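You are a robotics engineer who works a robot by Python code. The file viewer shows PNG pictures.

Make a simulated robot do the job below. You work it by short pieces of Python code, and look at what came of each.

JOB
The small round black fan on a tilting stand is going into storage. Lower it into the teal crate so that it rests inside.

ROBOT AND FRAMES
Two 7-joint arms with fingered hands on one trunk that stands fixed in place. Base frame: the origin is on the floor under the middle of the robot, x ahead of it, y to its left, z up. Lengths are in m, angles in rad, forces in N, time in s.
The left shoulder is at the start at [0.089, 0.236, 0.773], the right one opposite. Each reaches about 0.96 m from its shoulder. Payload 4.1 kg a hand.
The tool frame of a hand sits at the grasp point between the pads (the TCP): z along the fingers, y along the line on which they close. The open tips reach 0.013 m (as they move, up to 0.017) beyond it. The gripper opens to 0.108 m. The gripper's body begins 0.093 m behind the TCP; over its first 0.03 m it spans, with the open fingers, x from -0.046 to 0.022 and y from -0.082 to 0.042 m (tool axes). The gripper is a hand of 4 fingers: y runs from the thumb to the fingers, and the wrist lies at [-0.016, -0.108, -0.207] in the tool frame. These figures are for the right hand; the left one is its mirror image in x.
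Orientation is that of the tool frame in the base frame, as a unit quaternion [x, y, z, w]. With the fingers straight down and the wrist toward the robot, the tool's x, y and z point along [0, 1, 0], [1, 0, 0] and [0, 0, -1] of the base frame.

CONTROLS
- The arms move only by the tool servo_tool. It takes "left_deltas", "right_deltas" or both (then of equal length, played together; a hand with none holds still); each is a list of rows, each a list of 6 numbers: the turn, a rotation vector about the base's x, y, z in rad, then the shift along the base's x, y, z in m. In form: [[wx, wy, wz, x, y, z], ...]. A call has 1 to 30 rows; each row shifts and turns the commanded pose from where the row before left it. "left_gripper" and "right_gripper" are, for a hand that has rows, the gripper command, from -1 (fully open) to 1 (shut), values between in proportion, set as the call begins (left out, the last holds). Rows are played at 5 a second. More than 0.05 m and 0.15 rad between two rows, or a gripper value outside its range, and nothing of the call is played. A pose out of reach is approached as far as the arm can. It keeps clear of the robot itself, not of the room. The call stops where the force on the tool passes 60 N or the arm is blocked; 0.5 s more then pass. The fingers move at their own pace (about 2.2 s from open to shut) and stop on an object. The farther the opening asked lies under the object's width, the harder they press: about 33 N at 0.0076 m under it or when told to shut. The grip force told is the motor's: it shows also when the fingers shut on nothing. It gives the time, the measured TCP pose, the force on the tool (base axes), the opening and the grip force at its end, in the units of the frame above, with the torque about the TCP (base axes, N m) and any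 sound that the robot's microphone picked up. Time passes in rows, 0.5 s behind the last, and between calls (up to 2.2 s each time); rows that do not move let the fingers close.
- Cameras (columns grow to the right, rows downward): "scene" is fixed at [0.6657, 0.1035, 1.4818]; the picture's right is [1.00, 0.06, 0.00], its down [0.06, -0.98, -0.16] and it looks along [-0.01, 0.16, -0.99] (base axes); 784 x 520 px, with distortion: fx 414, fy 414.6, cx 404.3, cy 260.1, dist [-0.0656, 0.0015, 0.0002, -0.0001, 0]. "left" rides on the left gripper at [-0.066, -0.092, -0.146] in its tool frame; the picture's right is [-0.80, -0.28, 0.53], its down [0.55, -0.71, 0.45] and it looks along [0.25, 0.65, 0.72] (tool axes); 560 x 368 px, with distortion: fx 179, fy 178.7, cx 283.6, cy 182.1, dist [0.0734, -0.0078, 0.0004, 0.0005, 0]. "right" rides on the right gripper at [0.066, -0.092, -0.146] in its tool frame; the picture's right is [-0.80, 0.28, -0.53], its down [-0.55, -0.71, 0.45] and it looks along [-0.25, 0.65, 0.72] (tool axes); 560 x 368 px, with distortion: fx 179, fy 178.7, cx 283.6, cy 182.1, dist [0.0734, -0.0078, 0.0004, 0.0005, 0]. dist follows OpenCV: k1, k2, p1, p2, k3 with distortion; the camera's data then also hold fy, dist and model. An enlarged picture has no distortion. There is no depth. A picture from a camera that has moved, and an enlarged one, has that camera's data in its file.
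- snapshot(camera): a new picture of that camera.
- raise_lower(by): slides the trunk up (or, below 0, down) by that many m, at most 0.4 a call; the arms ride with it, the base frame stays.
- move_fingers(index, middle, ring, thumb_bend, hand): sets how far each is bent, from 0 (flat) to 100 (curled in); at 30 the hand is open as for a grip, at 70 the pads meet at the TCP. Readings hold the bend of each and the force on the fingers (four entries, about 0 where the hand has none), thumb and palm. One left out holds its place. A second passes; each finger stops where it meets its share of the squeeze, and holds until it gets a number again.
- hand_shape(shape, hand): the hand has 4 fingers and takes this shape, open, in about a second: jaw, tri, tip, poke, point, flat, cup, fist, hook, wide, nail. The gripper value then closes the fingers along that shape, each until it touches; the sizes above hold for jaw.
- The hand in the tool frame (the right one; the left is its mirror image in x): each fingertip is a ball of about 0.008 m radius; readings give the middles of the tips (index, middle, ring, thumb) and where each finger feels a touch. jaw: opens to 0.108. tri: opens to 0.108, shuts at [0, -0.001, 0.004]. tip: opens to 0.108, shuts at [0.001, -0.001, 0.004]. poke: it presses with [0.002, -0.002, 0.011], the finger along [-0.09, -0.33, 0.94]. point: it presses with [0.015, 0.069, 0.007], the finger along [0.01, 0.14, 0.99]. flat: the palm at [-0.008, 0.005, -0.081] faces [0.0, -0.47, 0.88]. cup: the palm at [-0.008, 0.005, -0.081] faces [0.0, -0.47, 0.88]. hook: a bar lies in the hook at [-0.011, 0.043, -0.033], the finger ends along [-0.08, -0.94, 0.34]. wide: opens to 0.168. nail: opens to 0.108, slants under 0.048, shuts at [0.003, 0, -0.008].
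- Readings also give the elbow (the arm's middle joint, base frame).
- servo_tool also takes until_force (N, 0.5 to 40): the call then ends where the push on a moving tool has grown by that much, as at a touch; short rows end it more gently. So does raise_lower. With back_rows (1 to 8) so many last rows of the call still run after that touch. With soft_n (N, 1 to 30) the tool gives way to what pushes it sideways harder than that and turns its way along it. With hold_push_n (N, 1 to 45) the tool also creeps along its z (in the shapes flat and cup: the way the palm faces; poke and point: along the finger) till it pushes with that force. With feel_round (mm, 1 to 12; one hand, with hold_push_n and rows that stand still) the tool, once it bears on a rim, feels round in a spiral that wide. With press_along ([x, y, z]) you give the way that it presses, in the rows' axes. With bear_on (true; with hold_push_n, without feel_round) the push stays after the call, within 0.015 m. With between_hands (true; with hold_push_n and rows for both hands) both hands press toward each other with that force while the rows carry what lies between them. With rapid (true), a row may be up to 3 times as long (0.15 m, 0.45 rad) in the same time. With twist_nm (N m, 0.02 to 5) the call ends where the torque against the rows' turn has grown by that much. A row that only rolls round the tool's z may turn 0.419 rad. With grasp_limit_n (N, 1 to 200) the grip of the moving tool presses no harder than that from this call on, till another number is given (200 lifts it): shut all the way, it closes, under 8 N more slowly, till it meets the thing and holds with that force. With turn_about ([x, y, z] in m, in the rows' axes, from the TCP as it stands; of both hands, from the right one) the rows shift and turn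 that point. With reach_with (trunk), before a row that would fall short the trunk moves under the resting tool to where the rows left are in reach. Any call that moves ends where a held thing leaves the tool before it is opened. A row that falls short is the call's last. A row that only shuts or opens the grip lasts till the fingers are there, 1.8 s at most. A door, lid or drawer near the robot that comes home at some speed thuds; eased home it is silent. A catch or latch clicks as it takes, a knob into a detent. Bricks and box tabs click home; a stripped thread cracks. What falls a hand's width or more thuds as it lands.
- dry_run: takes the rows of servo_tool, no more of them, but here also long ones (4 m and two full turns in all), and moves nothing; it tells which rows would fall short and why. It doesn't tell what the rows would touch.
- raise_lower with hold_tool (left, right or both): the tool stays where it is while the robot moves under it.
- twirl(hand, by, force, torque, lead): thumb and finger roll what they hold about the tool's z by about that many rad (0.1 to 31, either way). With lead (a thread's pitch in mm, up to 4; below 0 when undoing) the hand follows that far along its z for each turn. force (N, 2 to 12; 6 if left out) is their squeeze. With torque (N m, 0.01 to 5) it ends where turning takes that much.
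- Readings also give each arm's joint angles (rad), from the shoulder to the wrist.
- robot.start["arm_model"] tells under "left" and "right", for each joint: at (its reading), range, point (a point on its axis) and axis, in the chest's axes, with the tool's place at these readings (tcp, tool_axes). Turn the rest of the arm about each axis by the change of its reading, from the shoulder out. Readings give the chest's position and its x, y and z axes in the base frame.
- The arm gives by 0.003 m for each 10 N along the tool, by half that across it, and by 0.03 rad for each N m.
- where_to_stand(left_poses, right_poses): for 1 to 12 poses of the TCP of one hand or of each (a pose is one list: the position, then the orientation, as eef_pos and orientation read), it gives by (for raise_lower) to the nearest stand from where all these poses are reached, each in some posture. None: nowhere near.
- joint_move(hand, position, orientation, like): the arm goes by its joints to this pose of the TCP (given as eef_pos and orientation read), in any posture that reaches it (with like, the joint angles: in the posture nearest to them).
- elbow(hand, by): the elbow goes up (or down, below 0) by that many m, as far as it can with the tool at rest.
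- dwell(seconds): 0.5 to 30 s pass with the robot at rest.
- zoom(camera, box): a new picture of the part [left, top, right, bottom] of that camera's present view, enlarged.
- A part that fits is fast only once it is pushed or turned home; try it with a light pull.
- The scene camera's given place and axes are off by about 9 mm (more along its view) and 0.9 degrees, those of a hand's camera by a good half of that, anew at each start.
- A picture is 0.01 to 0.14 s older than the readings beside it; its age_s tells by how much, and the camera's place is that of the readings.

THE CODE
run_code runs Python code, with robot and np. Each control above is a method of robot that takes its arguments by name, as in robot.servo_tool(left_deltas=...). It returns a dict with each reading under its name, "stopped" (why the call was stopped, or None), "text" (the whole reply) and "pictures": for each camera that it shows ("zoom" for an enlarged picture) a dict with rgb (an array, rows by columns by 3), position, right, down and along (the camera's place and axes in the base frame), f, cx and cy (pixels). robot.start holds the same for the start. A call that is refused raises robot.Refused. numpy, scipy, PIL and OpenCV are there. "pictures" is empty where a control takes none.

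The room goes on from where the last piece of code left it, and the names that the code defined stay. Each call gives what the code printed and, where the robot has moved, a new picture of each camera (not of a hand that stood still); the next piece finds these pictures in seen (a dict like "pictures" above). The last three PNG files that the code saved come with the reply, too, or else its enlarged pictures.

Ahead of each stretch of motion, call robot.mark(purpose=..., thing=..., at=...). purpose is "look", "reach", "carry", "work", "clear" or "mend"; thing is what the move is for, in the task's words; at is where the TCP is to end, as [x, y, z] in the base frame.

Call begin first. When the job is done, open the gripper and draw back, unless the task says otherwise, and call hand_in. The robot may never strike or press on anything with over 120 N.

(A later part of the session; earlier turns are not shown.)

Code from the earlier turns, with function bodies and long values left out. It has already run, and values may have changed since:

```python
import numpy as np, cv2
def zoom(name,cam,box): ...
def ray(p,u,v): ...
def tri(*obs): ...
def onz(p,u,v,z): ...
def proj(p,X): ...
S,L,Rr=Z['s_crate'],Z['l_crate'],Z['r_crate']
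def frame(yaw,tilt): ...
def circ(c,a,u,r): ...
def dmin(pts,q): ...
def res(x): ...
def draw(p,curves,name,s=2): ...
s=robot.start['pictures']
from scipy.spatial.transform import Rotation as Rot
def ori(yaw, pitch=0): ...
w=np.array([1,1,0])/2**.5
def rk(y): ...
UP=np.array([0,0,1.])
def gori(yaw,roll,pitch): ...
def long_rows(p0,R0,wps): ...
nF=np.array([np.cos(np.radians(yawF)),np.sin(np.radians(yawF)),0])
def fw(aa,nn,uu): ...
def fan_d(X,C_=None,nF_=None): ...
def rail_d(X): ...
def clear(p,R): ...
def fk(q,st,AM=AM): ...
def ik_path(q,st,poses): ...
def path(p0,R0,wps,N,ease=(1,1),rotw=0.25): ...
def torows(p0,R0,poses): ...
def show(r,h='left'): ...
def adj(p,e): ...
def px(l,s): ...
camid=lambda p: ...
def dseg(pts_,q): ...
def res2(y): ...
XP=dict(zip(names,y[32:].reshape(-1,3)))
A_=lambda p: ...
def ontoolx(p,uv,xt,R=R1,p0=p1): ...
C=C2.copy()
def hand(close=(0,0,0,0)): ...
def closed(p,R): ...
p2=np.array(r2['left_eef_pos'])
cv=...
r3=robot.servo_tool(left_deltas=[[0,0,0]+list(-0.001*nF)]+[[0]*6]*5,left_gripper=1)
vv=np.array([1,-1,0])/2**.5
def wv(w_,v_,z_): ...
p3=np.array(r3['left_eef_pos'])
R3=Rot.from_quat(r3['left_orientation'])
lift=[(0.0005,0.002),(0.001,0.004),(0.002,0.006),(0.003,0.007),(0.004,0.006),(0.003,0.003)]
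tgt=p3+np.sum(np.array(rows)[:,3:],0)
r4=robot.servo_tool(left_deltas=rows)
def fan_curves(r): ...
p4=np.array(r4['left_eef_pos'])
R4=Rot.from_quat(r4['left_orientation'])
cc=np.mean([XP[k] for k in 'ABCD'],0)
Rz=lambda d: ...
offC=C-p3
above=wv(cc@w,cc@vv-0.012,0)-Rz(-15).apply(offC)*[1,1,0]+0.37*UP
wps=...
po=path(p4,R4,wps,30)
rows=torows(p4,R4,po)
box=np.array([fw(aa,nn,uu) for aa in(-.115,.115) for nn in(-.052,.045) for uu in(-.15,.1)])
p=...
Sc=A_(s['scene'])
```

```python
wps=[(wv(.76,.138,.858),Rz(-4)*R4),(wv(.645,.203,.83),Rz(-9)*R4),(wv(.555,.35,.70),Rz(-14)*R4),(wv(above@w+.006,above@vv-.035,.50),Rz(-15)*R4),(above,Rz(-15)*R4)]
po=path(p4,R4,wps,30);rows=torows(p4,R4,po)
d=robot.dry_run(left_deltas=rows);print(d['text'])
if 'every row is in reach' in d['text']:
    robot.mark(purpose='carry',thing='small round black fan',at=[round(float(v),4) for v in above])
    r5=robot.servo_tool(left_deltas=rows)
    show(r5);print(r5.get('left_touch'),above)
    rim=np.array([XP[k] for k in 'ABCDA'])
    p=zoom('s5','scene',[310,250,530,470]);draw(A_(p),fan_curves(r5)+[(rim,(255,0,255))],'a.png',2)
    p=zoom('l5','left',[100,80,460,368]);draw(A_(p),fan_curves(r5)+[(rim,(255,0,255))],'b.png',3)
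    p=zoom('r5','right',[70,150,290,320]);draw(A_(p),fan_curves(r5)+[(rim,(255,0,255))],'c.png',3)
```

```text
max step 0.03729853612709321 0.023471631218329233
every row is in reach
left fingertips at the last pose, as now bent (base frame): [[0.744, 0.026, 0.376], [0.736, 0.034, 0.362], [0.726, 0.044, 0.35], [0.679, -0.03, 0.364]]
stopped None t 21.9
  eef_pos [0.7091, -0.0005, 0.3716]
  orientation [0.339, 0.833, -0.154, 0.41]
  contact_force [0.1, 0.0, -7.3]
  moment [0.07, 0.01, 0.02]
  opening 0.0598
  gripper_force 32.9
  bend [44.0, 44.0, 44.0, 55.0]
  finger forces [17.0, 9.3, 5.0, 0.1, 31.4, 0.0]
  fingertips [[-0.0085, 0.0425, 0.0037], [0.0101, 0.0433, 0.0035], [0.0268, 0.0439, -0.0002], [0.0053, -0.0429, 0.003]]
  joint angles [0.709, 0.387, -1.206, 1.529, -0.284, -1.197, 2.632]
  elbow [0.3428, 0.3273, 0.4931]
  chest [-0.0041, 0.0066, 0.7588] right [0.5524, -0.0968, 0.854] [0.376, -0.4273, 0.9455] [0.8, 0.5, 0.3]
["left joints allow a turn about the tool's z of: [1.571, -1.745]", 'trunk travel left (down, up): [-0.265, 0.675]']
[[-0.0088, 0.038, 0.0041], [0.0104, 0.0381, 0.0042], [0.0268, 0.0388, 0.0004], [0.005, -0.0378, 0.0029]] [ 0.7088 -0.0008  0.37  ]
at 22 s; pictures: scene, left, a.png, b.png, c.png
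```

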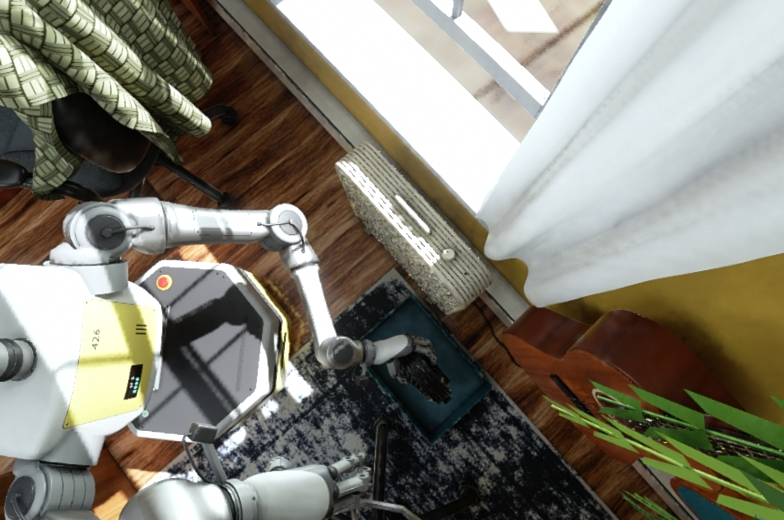

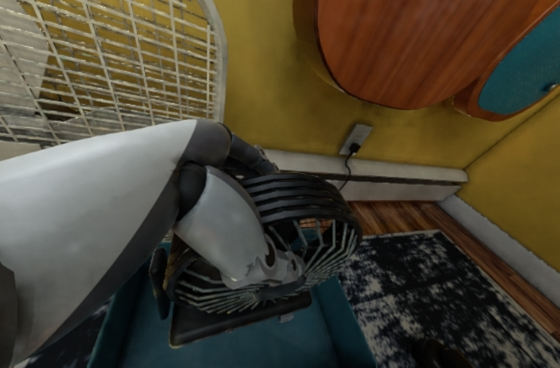

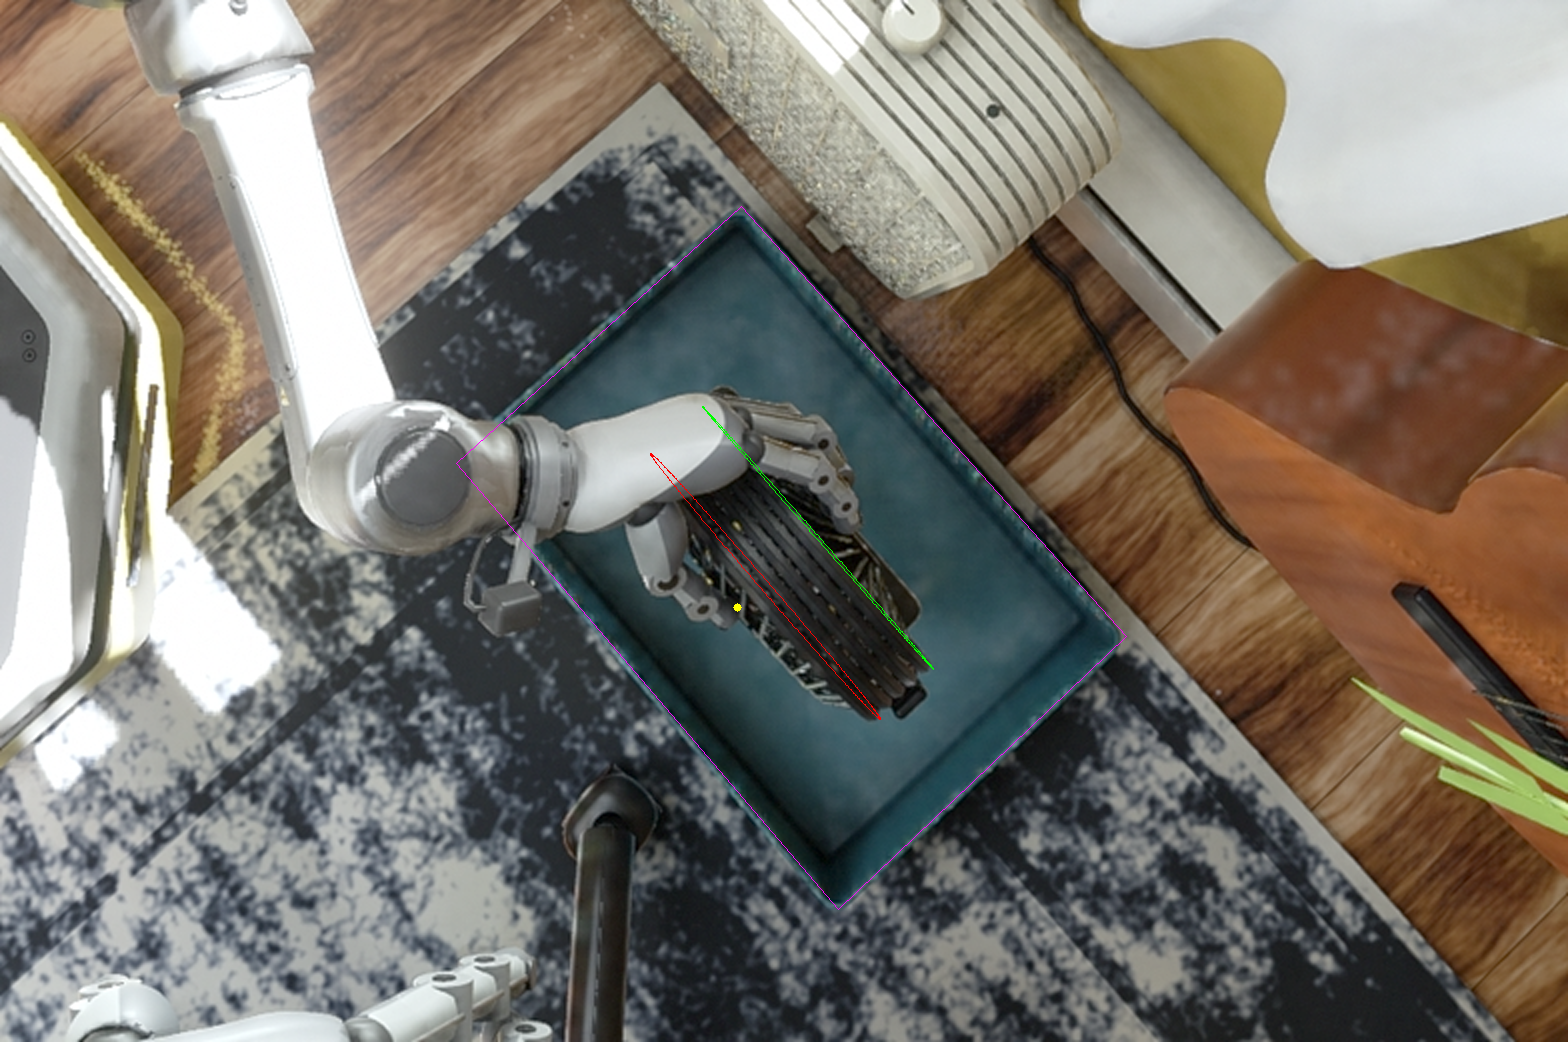

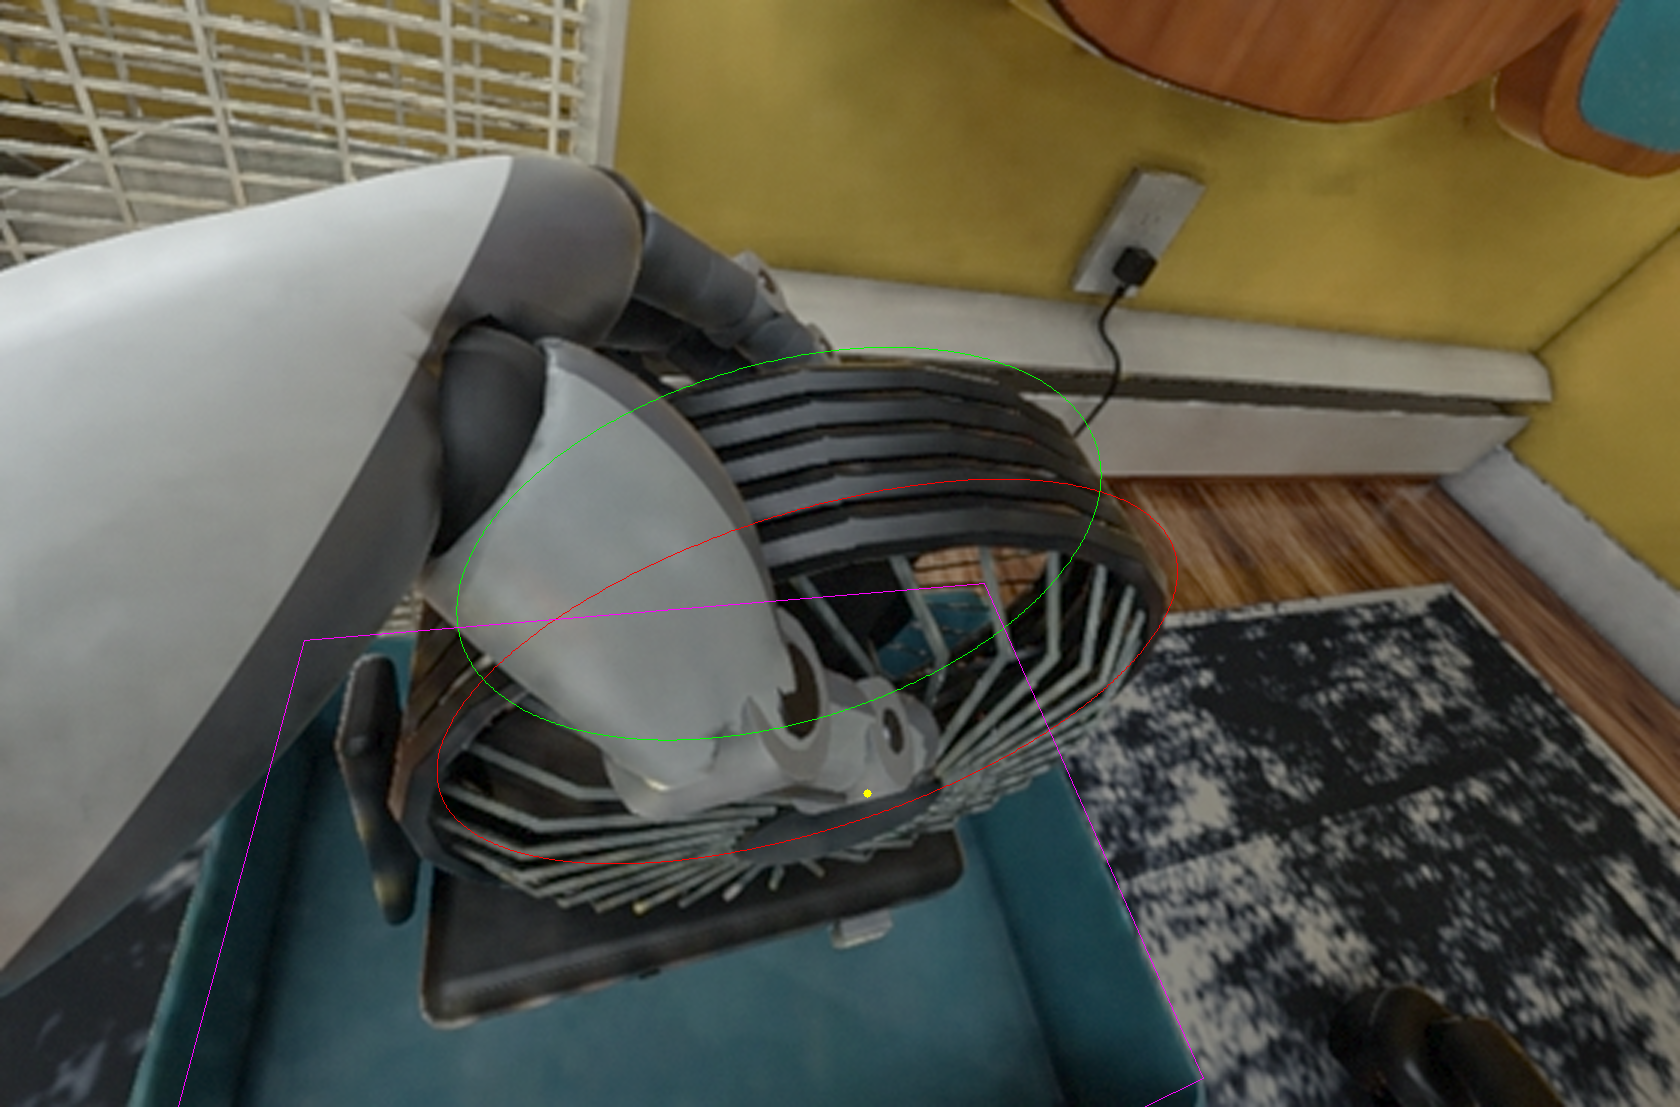

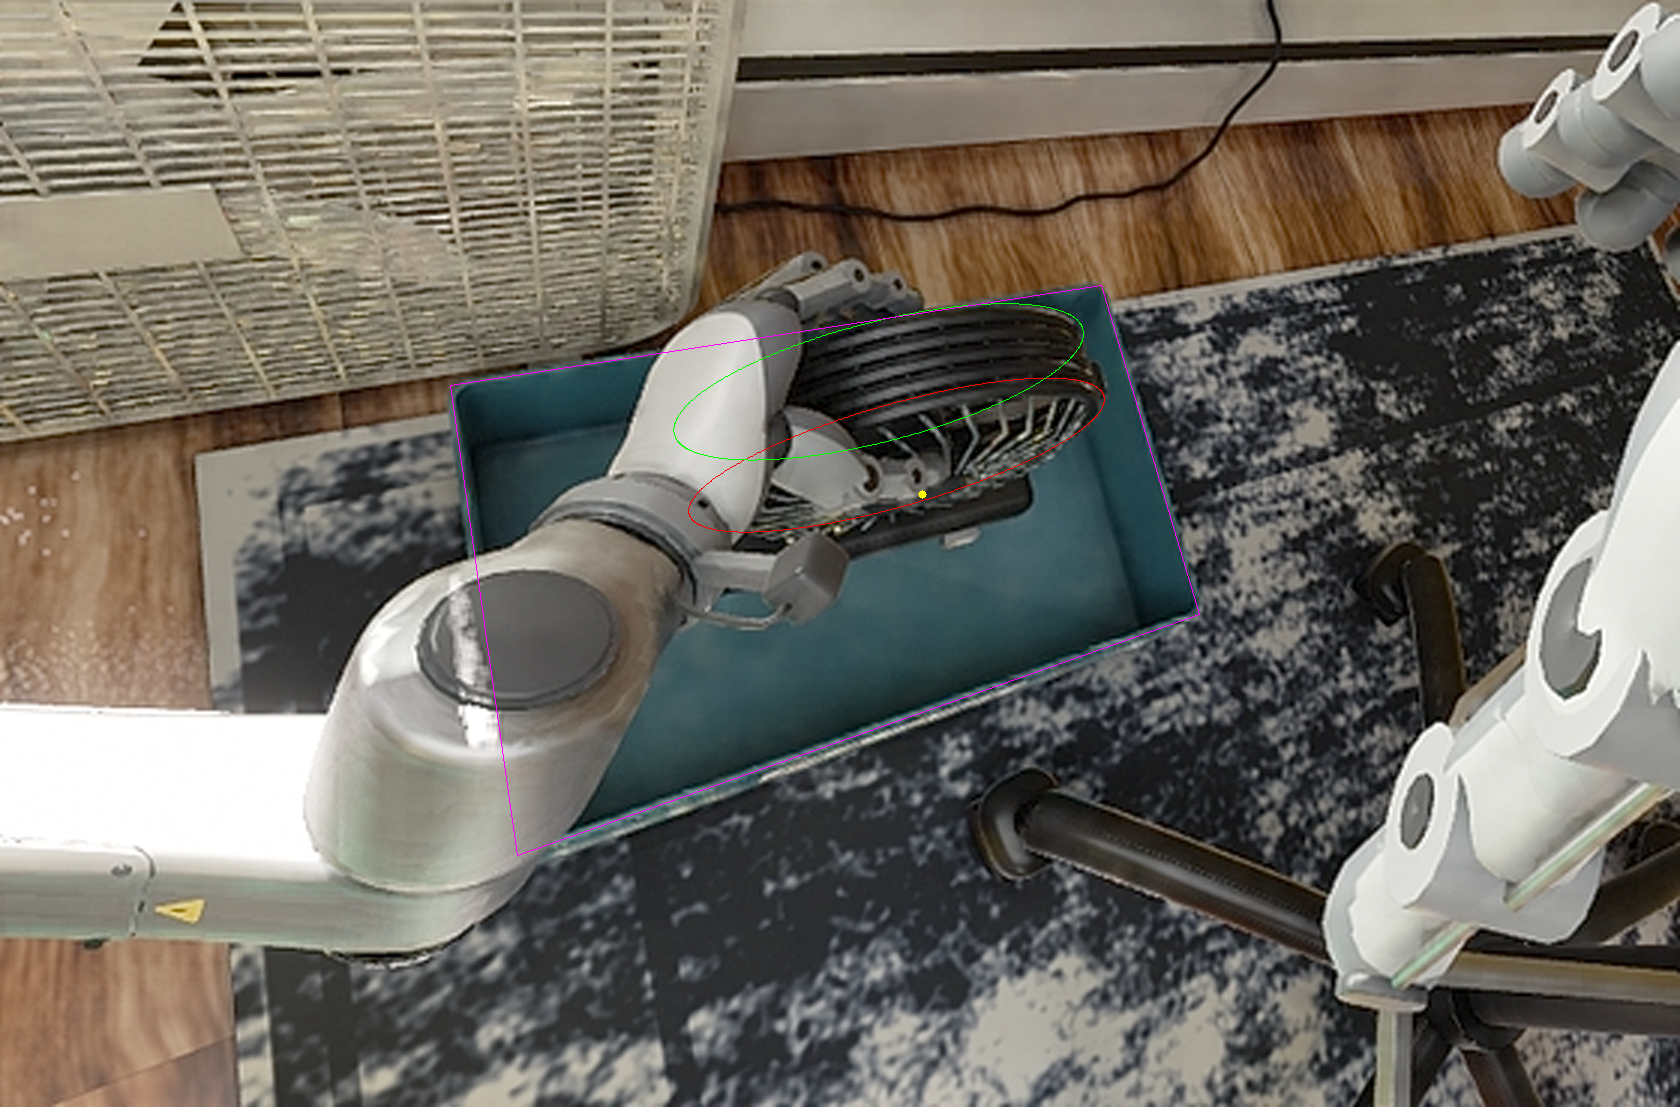

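```python
p5=np.array(r5['left_eef_pos'])
robot.mark(purpose='carry',thing='small round black fan',at=[round(float(p5[0]),4),round(float(p5[1]),4),0.218])
dz=[.008,.016,.022,.024,.022,.017,.011,.006]
r6=robot.servo_tool(left_deltas=[[0,0,0,0,0,-d_] for d_ in dz])
print(r6['stopped'],r6['left_eef_pos'],r6['left_contact_force'],r6['left_opening'],r6['left_bend'])
if r6['stopped'] is None and r6['left_contact_force'][2]<-5:
    r7=robot.servo_tool(left_deltas=[[0,0,0,0,0,-.004]]*4+[[0,0,0,0,0,-.003]]*12,until_force=6)
    show(r7);print(r7.get('left_touch'))
    p=zoom('l7','left',[140,100,390,350]);draw(A_(p),fan_curves(r7),'b.png',3)
    p=zoom('r7','right',[100,170,270,300]);draw(A_(p),fan_curves(r7),'c.png',3)
```

```text
None [0.7079, 0.0002, 0.2456] [0.4, -0.3, -6.8] 0.0598 [44.0, 44.0, 44.0, 55.0]
stopped stopped in row 12 (left hand): the force on the tool changed by as much as was asked; the commanded pose now lies on the row's line, as far along as the tool got t 26.9
  eef_pos [0.7081, -0.0007, 0.2121]
  orientation [0.338, 0.832, -0.157, 0.41]
  contact_force [-0.3, 0.8, -6.0]
  moment [-0.14, 0.05, -0.04]
  opening 0.0602
  gripper_force 32.9
  bend [44.0, 44.0, 44.0, 55.0]
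  finger forces [18.0, 9.3, 4.6, 0.0, 32.0, 0.1]
  fingertips [[-0.0094, 0.0429, 0.0043], [0.0087, 0.0432, 0.0035], [0.0268, 0.0439, -0.0002], [0.0053, -0.0429, 0.003]]
  joint angles [0.513, 0.148, -1.047, 0.941, -0.719, -0.77, 2.826]
  elbow [0.2758, 0.2503, 0.4341]
  chest [-0.0035, 0.0071, 0.7608] right [0.5524, -0.0968, 0.854] [0.3769, -0.4296, 0.9465] [-0.3, -0.2, 0.4]
["left joints allow a turn about the tool's z of: [0.349, -2.269]", 'trunk travel left (down, up): [-0.266, 0.674]', "stopped in row 12 (left hand): the force on the tool changed by as much as was asked; the commanded pose now lies on the row's line, as far along as the tool got"]
[[-0.009, 0.0384, 0.0036], [0.0092, 0.0384, 0.0044], [0.0268, 0.0386, -0.0001], [0.0044, -0.0376, 0.0033]]
at 27 s; pictures: scene, left, b.png, c.png
```

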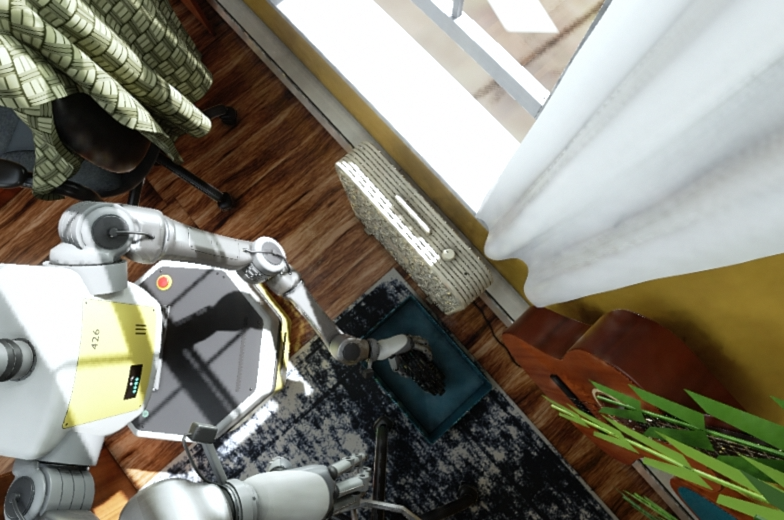

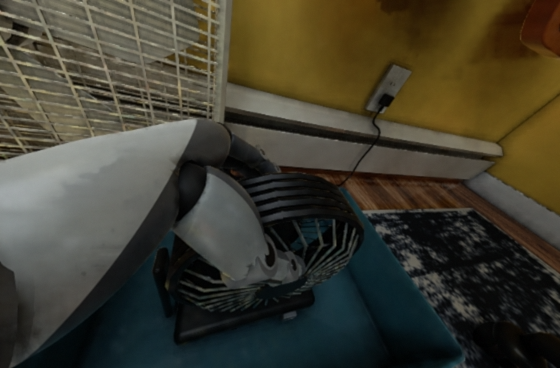

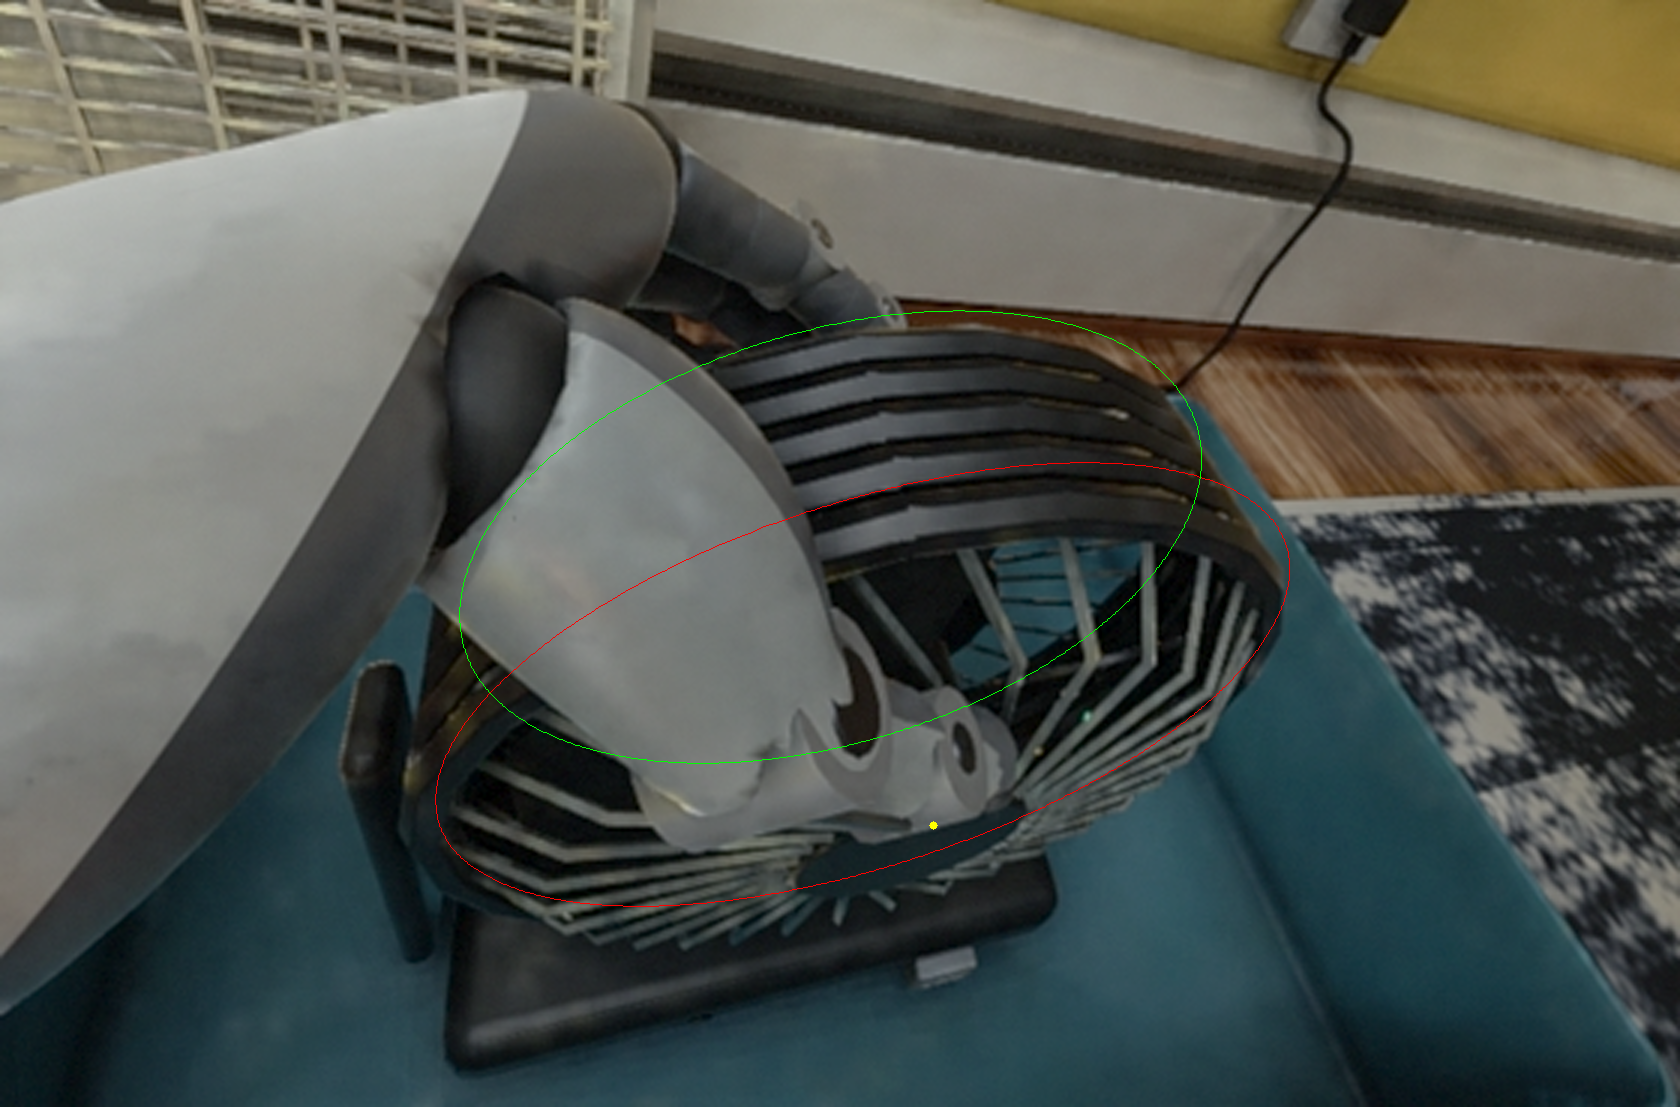

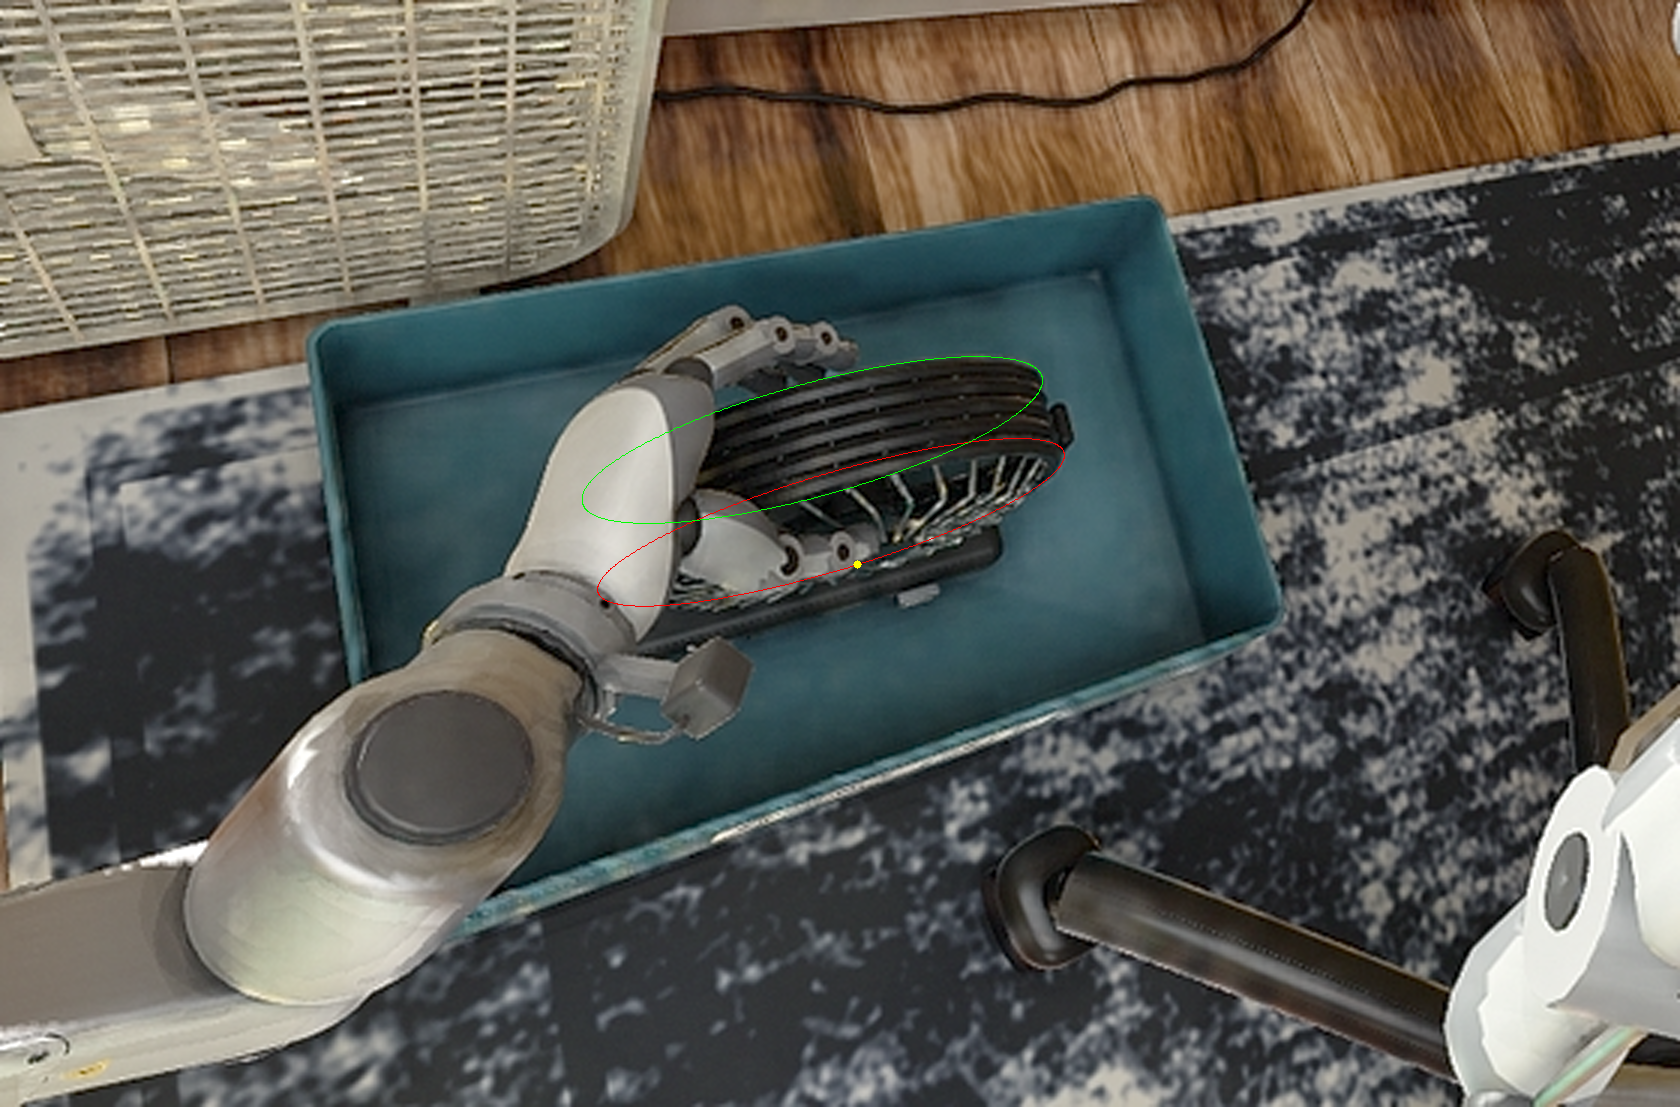

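```python
r8=robot.servo_tool(left_deltas=[[0,0,0,0,0,-.0015]]+[[0]*6]*2)
show(r8)
```

```text
stopped None t 28.1
  eef_pos [0.7081, -0.0005, 0.2118]
  orientation [0.338, 0.832, -0.157, 0.41]
  contact_force [1.1, -1.3, -1.0]
  moment [-0.08, 0.02, -0.04]
  opening 0.0602
  gripper_force 33.0
  bend [44.0, 44.0, 44.0, 55.0]
  finger forces [18.1, 9.6, 5.1, 0.0, 32.1, 0.0]
  fingertips [[-0.0103, 0.0419, 0.0037], [0.0087, 0.0432, 0.0035], [0.0268, 0.0439, -0.0002], [0.004, -0.0432, 0.003]]
  joint angles [0.513, 0.147, -1.047, 0.937, -0.723, -0.768, 2.829]
  elbow [0.2758, 0.2503, 0.4341]
  chest [-0.0046, 0.0069, 0.7608] right [0.5522, -0.0968, 0.8541] [0.3769, -0.4296, 0.9465] [-0.5, 0.1, 0.1]
["left joints allow a turn about the tool's z of: [0.349, -2.269]", 'trunk travel left (down, up): [-0.266, 0.674]']
at 28 s; pictures: scene
```

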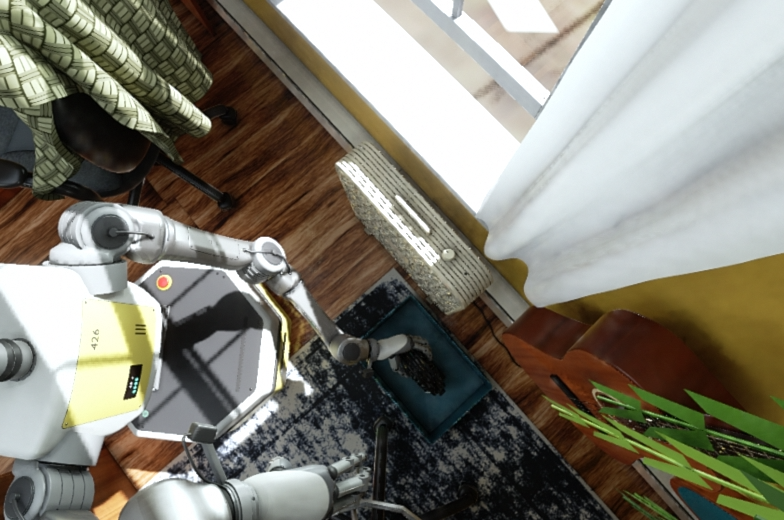

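```python
p8=np.array(r8['left_eef_pos']);R8=Rot.from_quat(r8['left_orientation'])
end=p8-0.13*vv-0.025*w+0.20*UP
po=path(p8,R8,[(p8-0.052*vv+0.058*UP,R8),(end,R8)],12)
rows=[[0]*6]*7+torows(p8,R8,po)
d=robot.dry_run(left_deltas=rows);print(d['text'])
if 'every row is in reach' in d['text']:
    robot.mark(purpose='clear',thing='small round black fan',at=[round(float(v),4) for v in end])
    r9=robot.servo_tool(left_deltas=rows,left_gripper=-1)
    show(r9)
    p=zoom('s9','scene',[310,250,530,470]);draw(A_(p),[(rim,(255,0,255))],'a.png',2)
    p=zoom('l9','left',[190,140,470,368]);draw(p,[],'b.png',2)
    p=zoom('r9','right',[100,170,270,300]);draw(p,[],'c.png',2)
```

```text
max step 0.02668033362430621 0.0
every row is in reach
left fingertips at the last pose, as now bent (base frame): [[0.634, 0.098, 0.416], [0.627, 0.107, 0.401], [0.617, 0.118, 0.39], [0.569, 0.043, 0.404]]
stopped None t 37.9
  eef_pos [0.5995, 0.0739, 0.4096]
  orientation [0.339, 0.833, -0.154, 0.41]
  contact_force [0.3, 0.1, 1.0]
  moment [-0.02, 0.02, 0.02]
  opening 0.1041
  gripper_force 0.0
  bend [31.0, 30.0, 30.0, 31.0]
  finger forces [0.1, 0.0, 0.1, 0.0, 0.0, 0.0]
  fingertips [[-0.0076, 0.0609, 0.0037], [0.0093, 0.0613, 0.0036], [0.0277, 0.0617, -0.0002], [0.0067, -0.0609, 0.0024]]
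  joint angles [0.347, 0.471, -0.967, 1.99, -0.428, -1.318, 2.318]
  elbow [0.2248, 0.3806, 0.4334]
  chest [-0.0051, 0.0065, 0.7599] right [0.5521, -0.0968, 0.8543] [0.3781, -0.4289, 0.9506] [0.3, 0.3, 0.1]
["left joints allow a turn about the tool's z of: [4.363, -1.396]", 'trunk travel left (down, up): [-0.266, 0.674]']
at 38 s; pictures: scene, left, a.png, b.png, c.png
```

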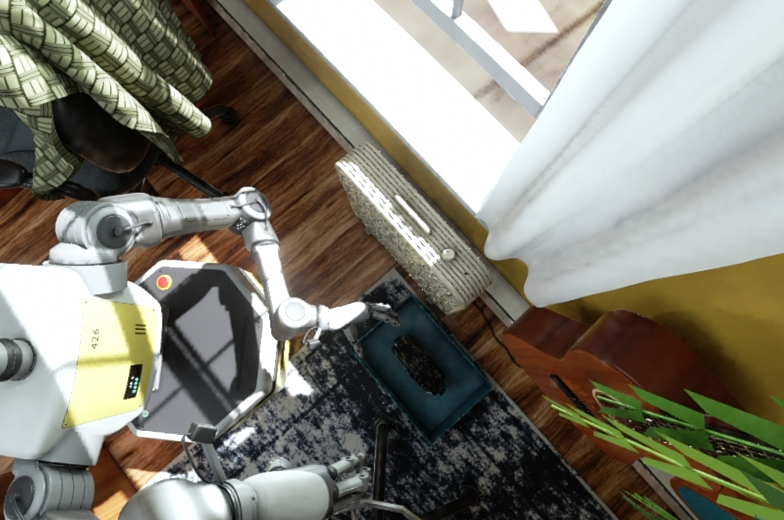

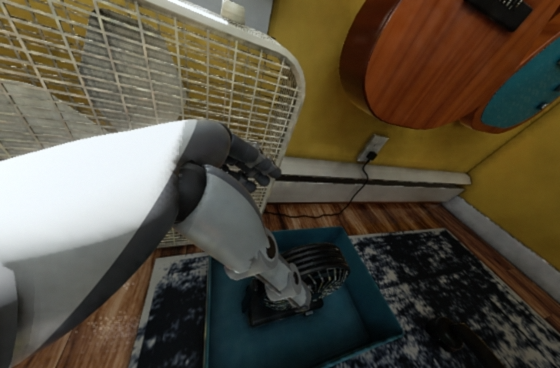

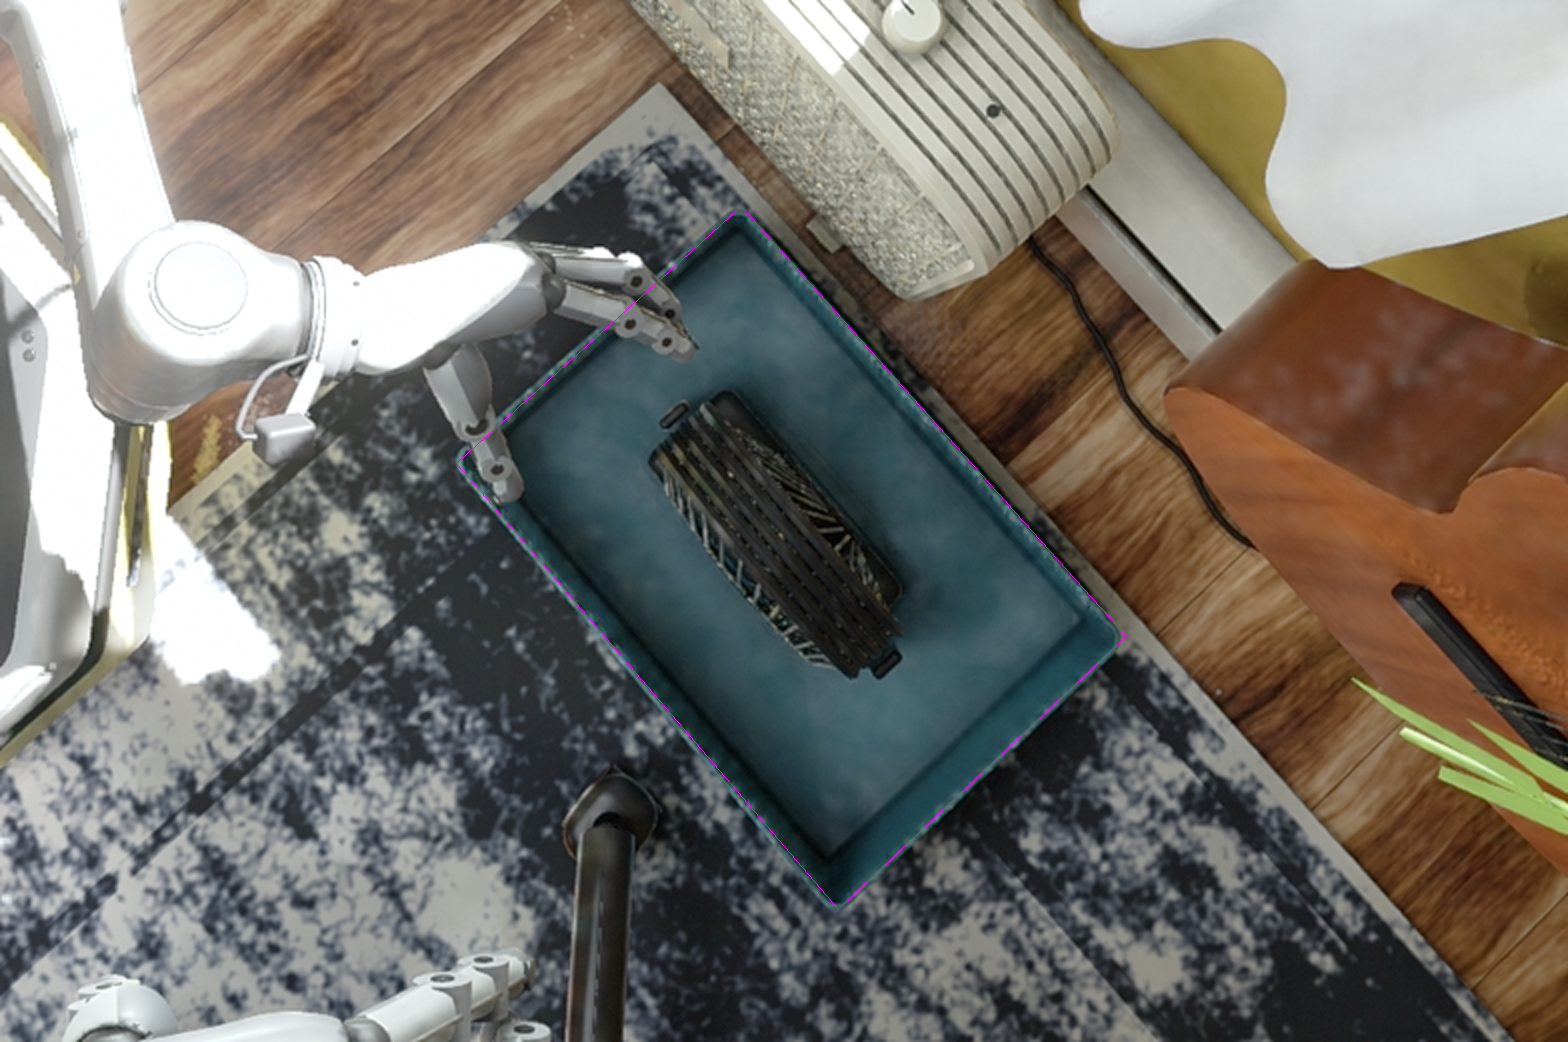

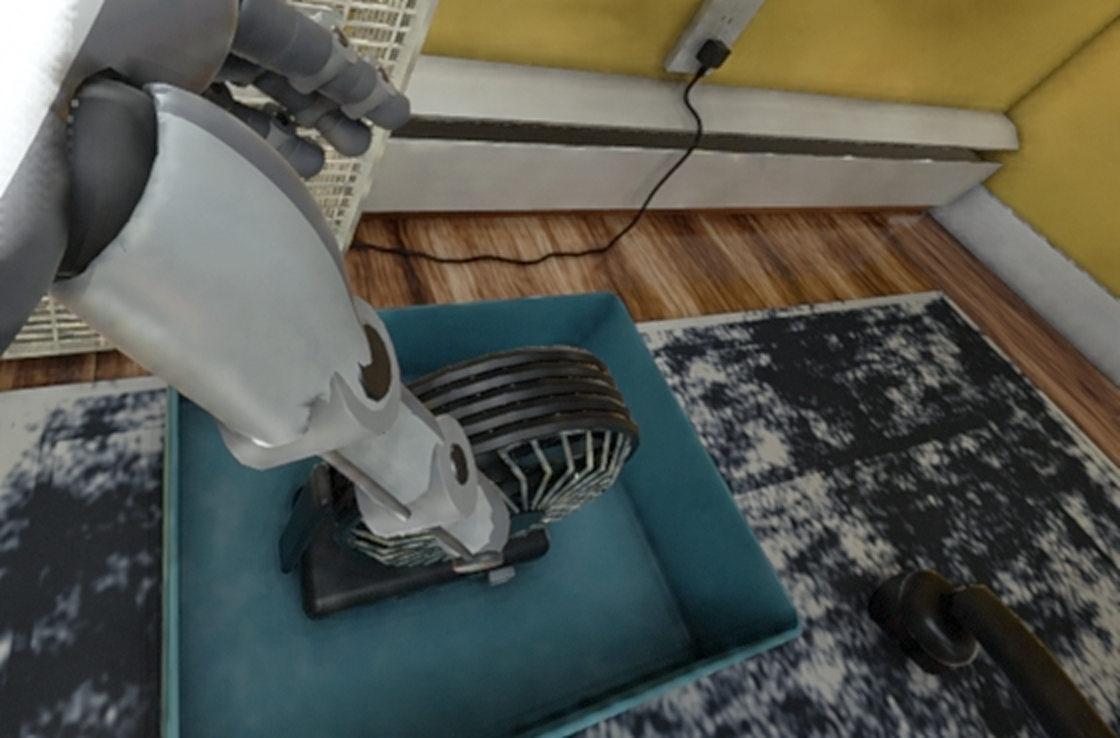

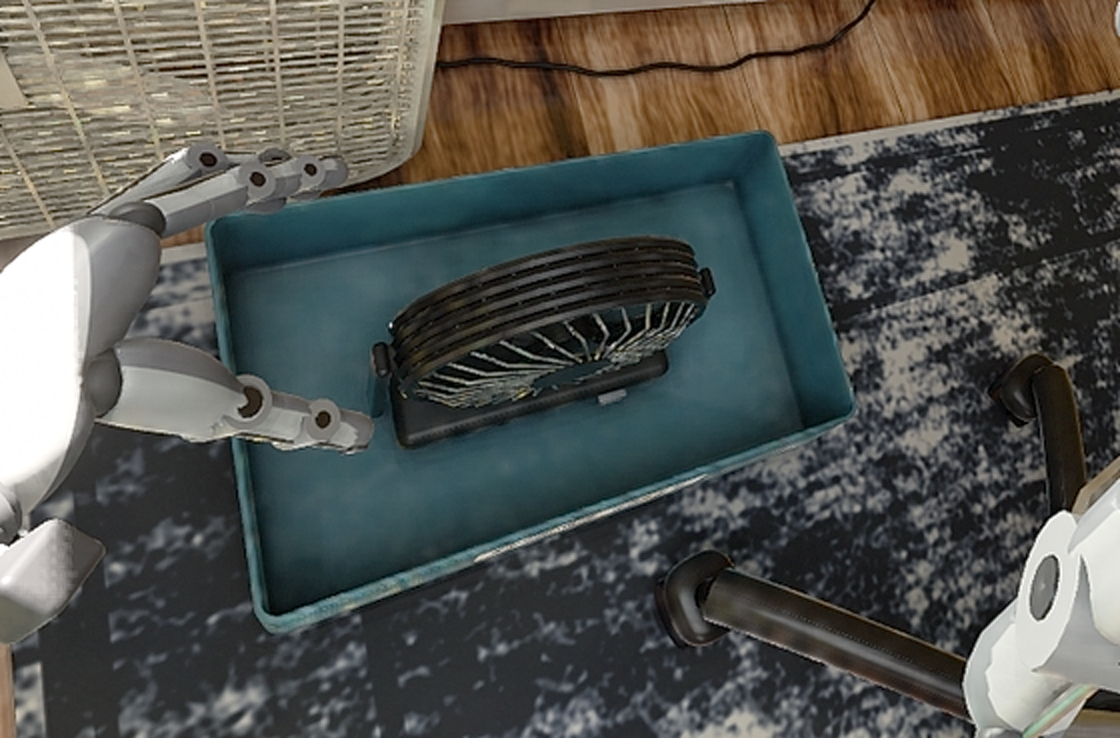

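```python
a_=robot.start['pictures']['scene']['rgb'];b_=robot.snapshot(camera='scene')['pictures']['scene']['rgb']
ga,gb=[cv2.cvtColor(i,cv2.COLOR_RGB2GRAY).astype(np.float32) for i in (a_,b_)]
for nm,(x0,y0,x1,y1) in {'blanket':(5,5,120,110),'chair arm':(0,155,70,200),'box fan':(350,180,480,300),'sash':(440,0,550,60),'curtain':(490,180,600,300),'guitar':(510,310,680,400),'stool':(372,430,490,515),'crate end':(440,375,495,440)}.items():
    m=cv2.matchTemplate(np.pad(gb,6,mode='edge')[y0:y1+12,x0:x1+12],ga[y0:y1,x0:x1],cv2.TM_CCOEFF_NORMED);j=np.unravel_index(m.argmax(),m.shape);print(nm,'shift px',j[1]-6,j[0]-6,round(float(m.max()),2))
```

```text
blanket shift px 0 0 0.92
chair arm shift px 0 0 1.0
box fan shift px 0 0 0.93
sash shift px 0 0 0.87
curtain shift px 0 0 1.0
guitar shift px 0 0 0.99
stool shift px 0 0 0.99
crate end shift px 0 0 0.81
at 38 s; pictures: none, as the robot has not moved
```

Request:
hand_in()

```text
Handed in.
```

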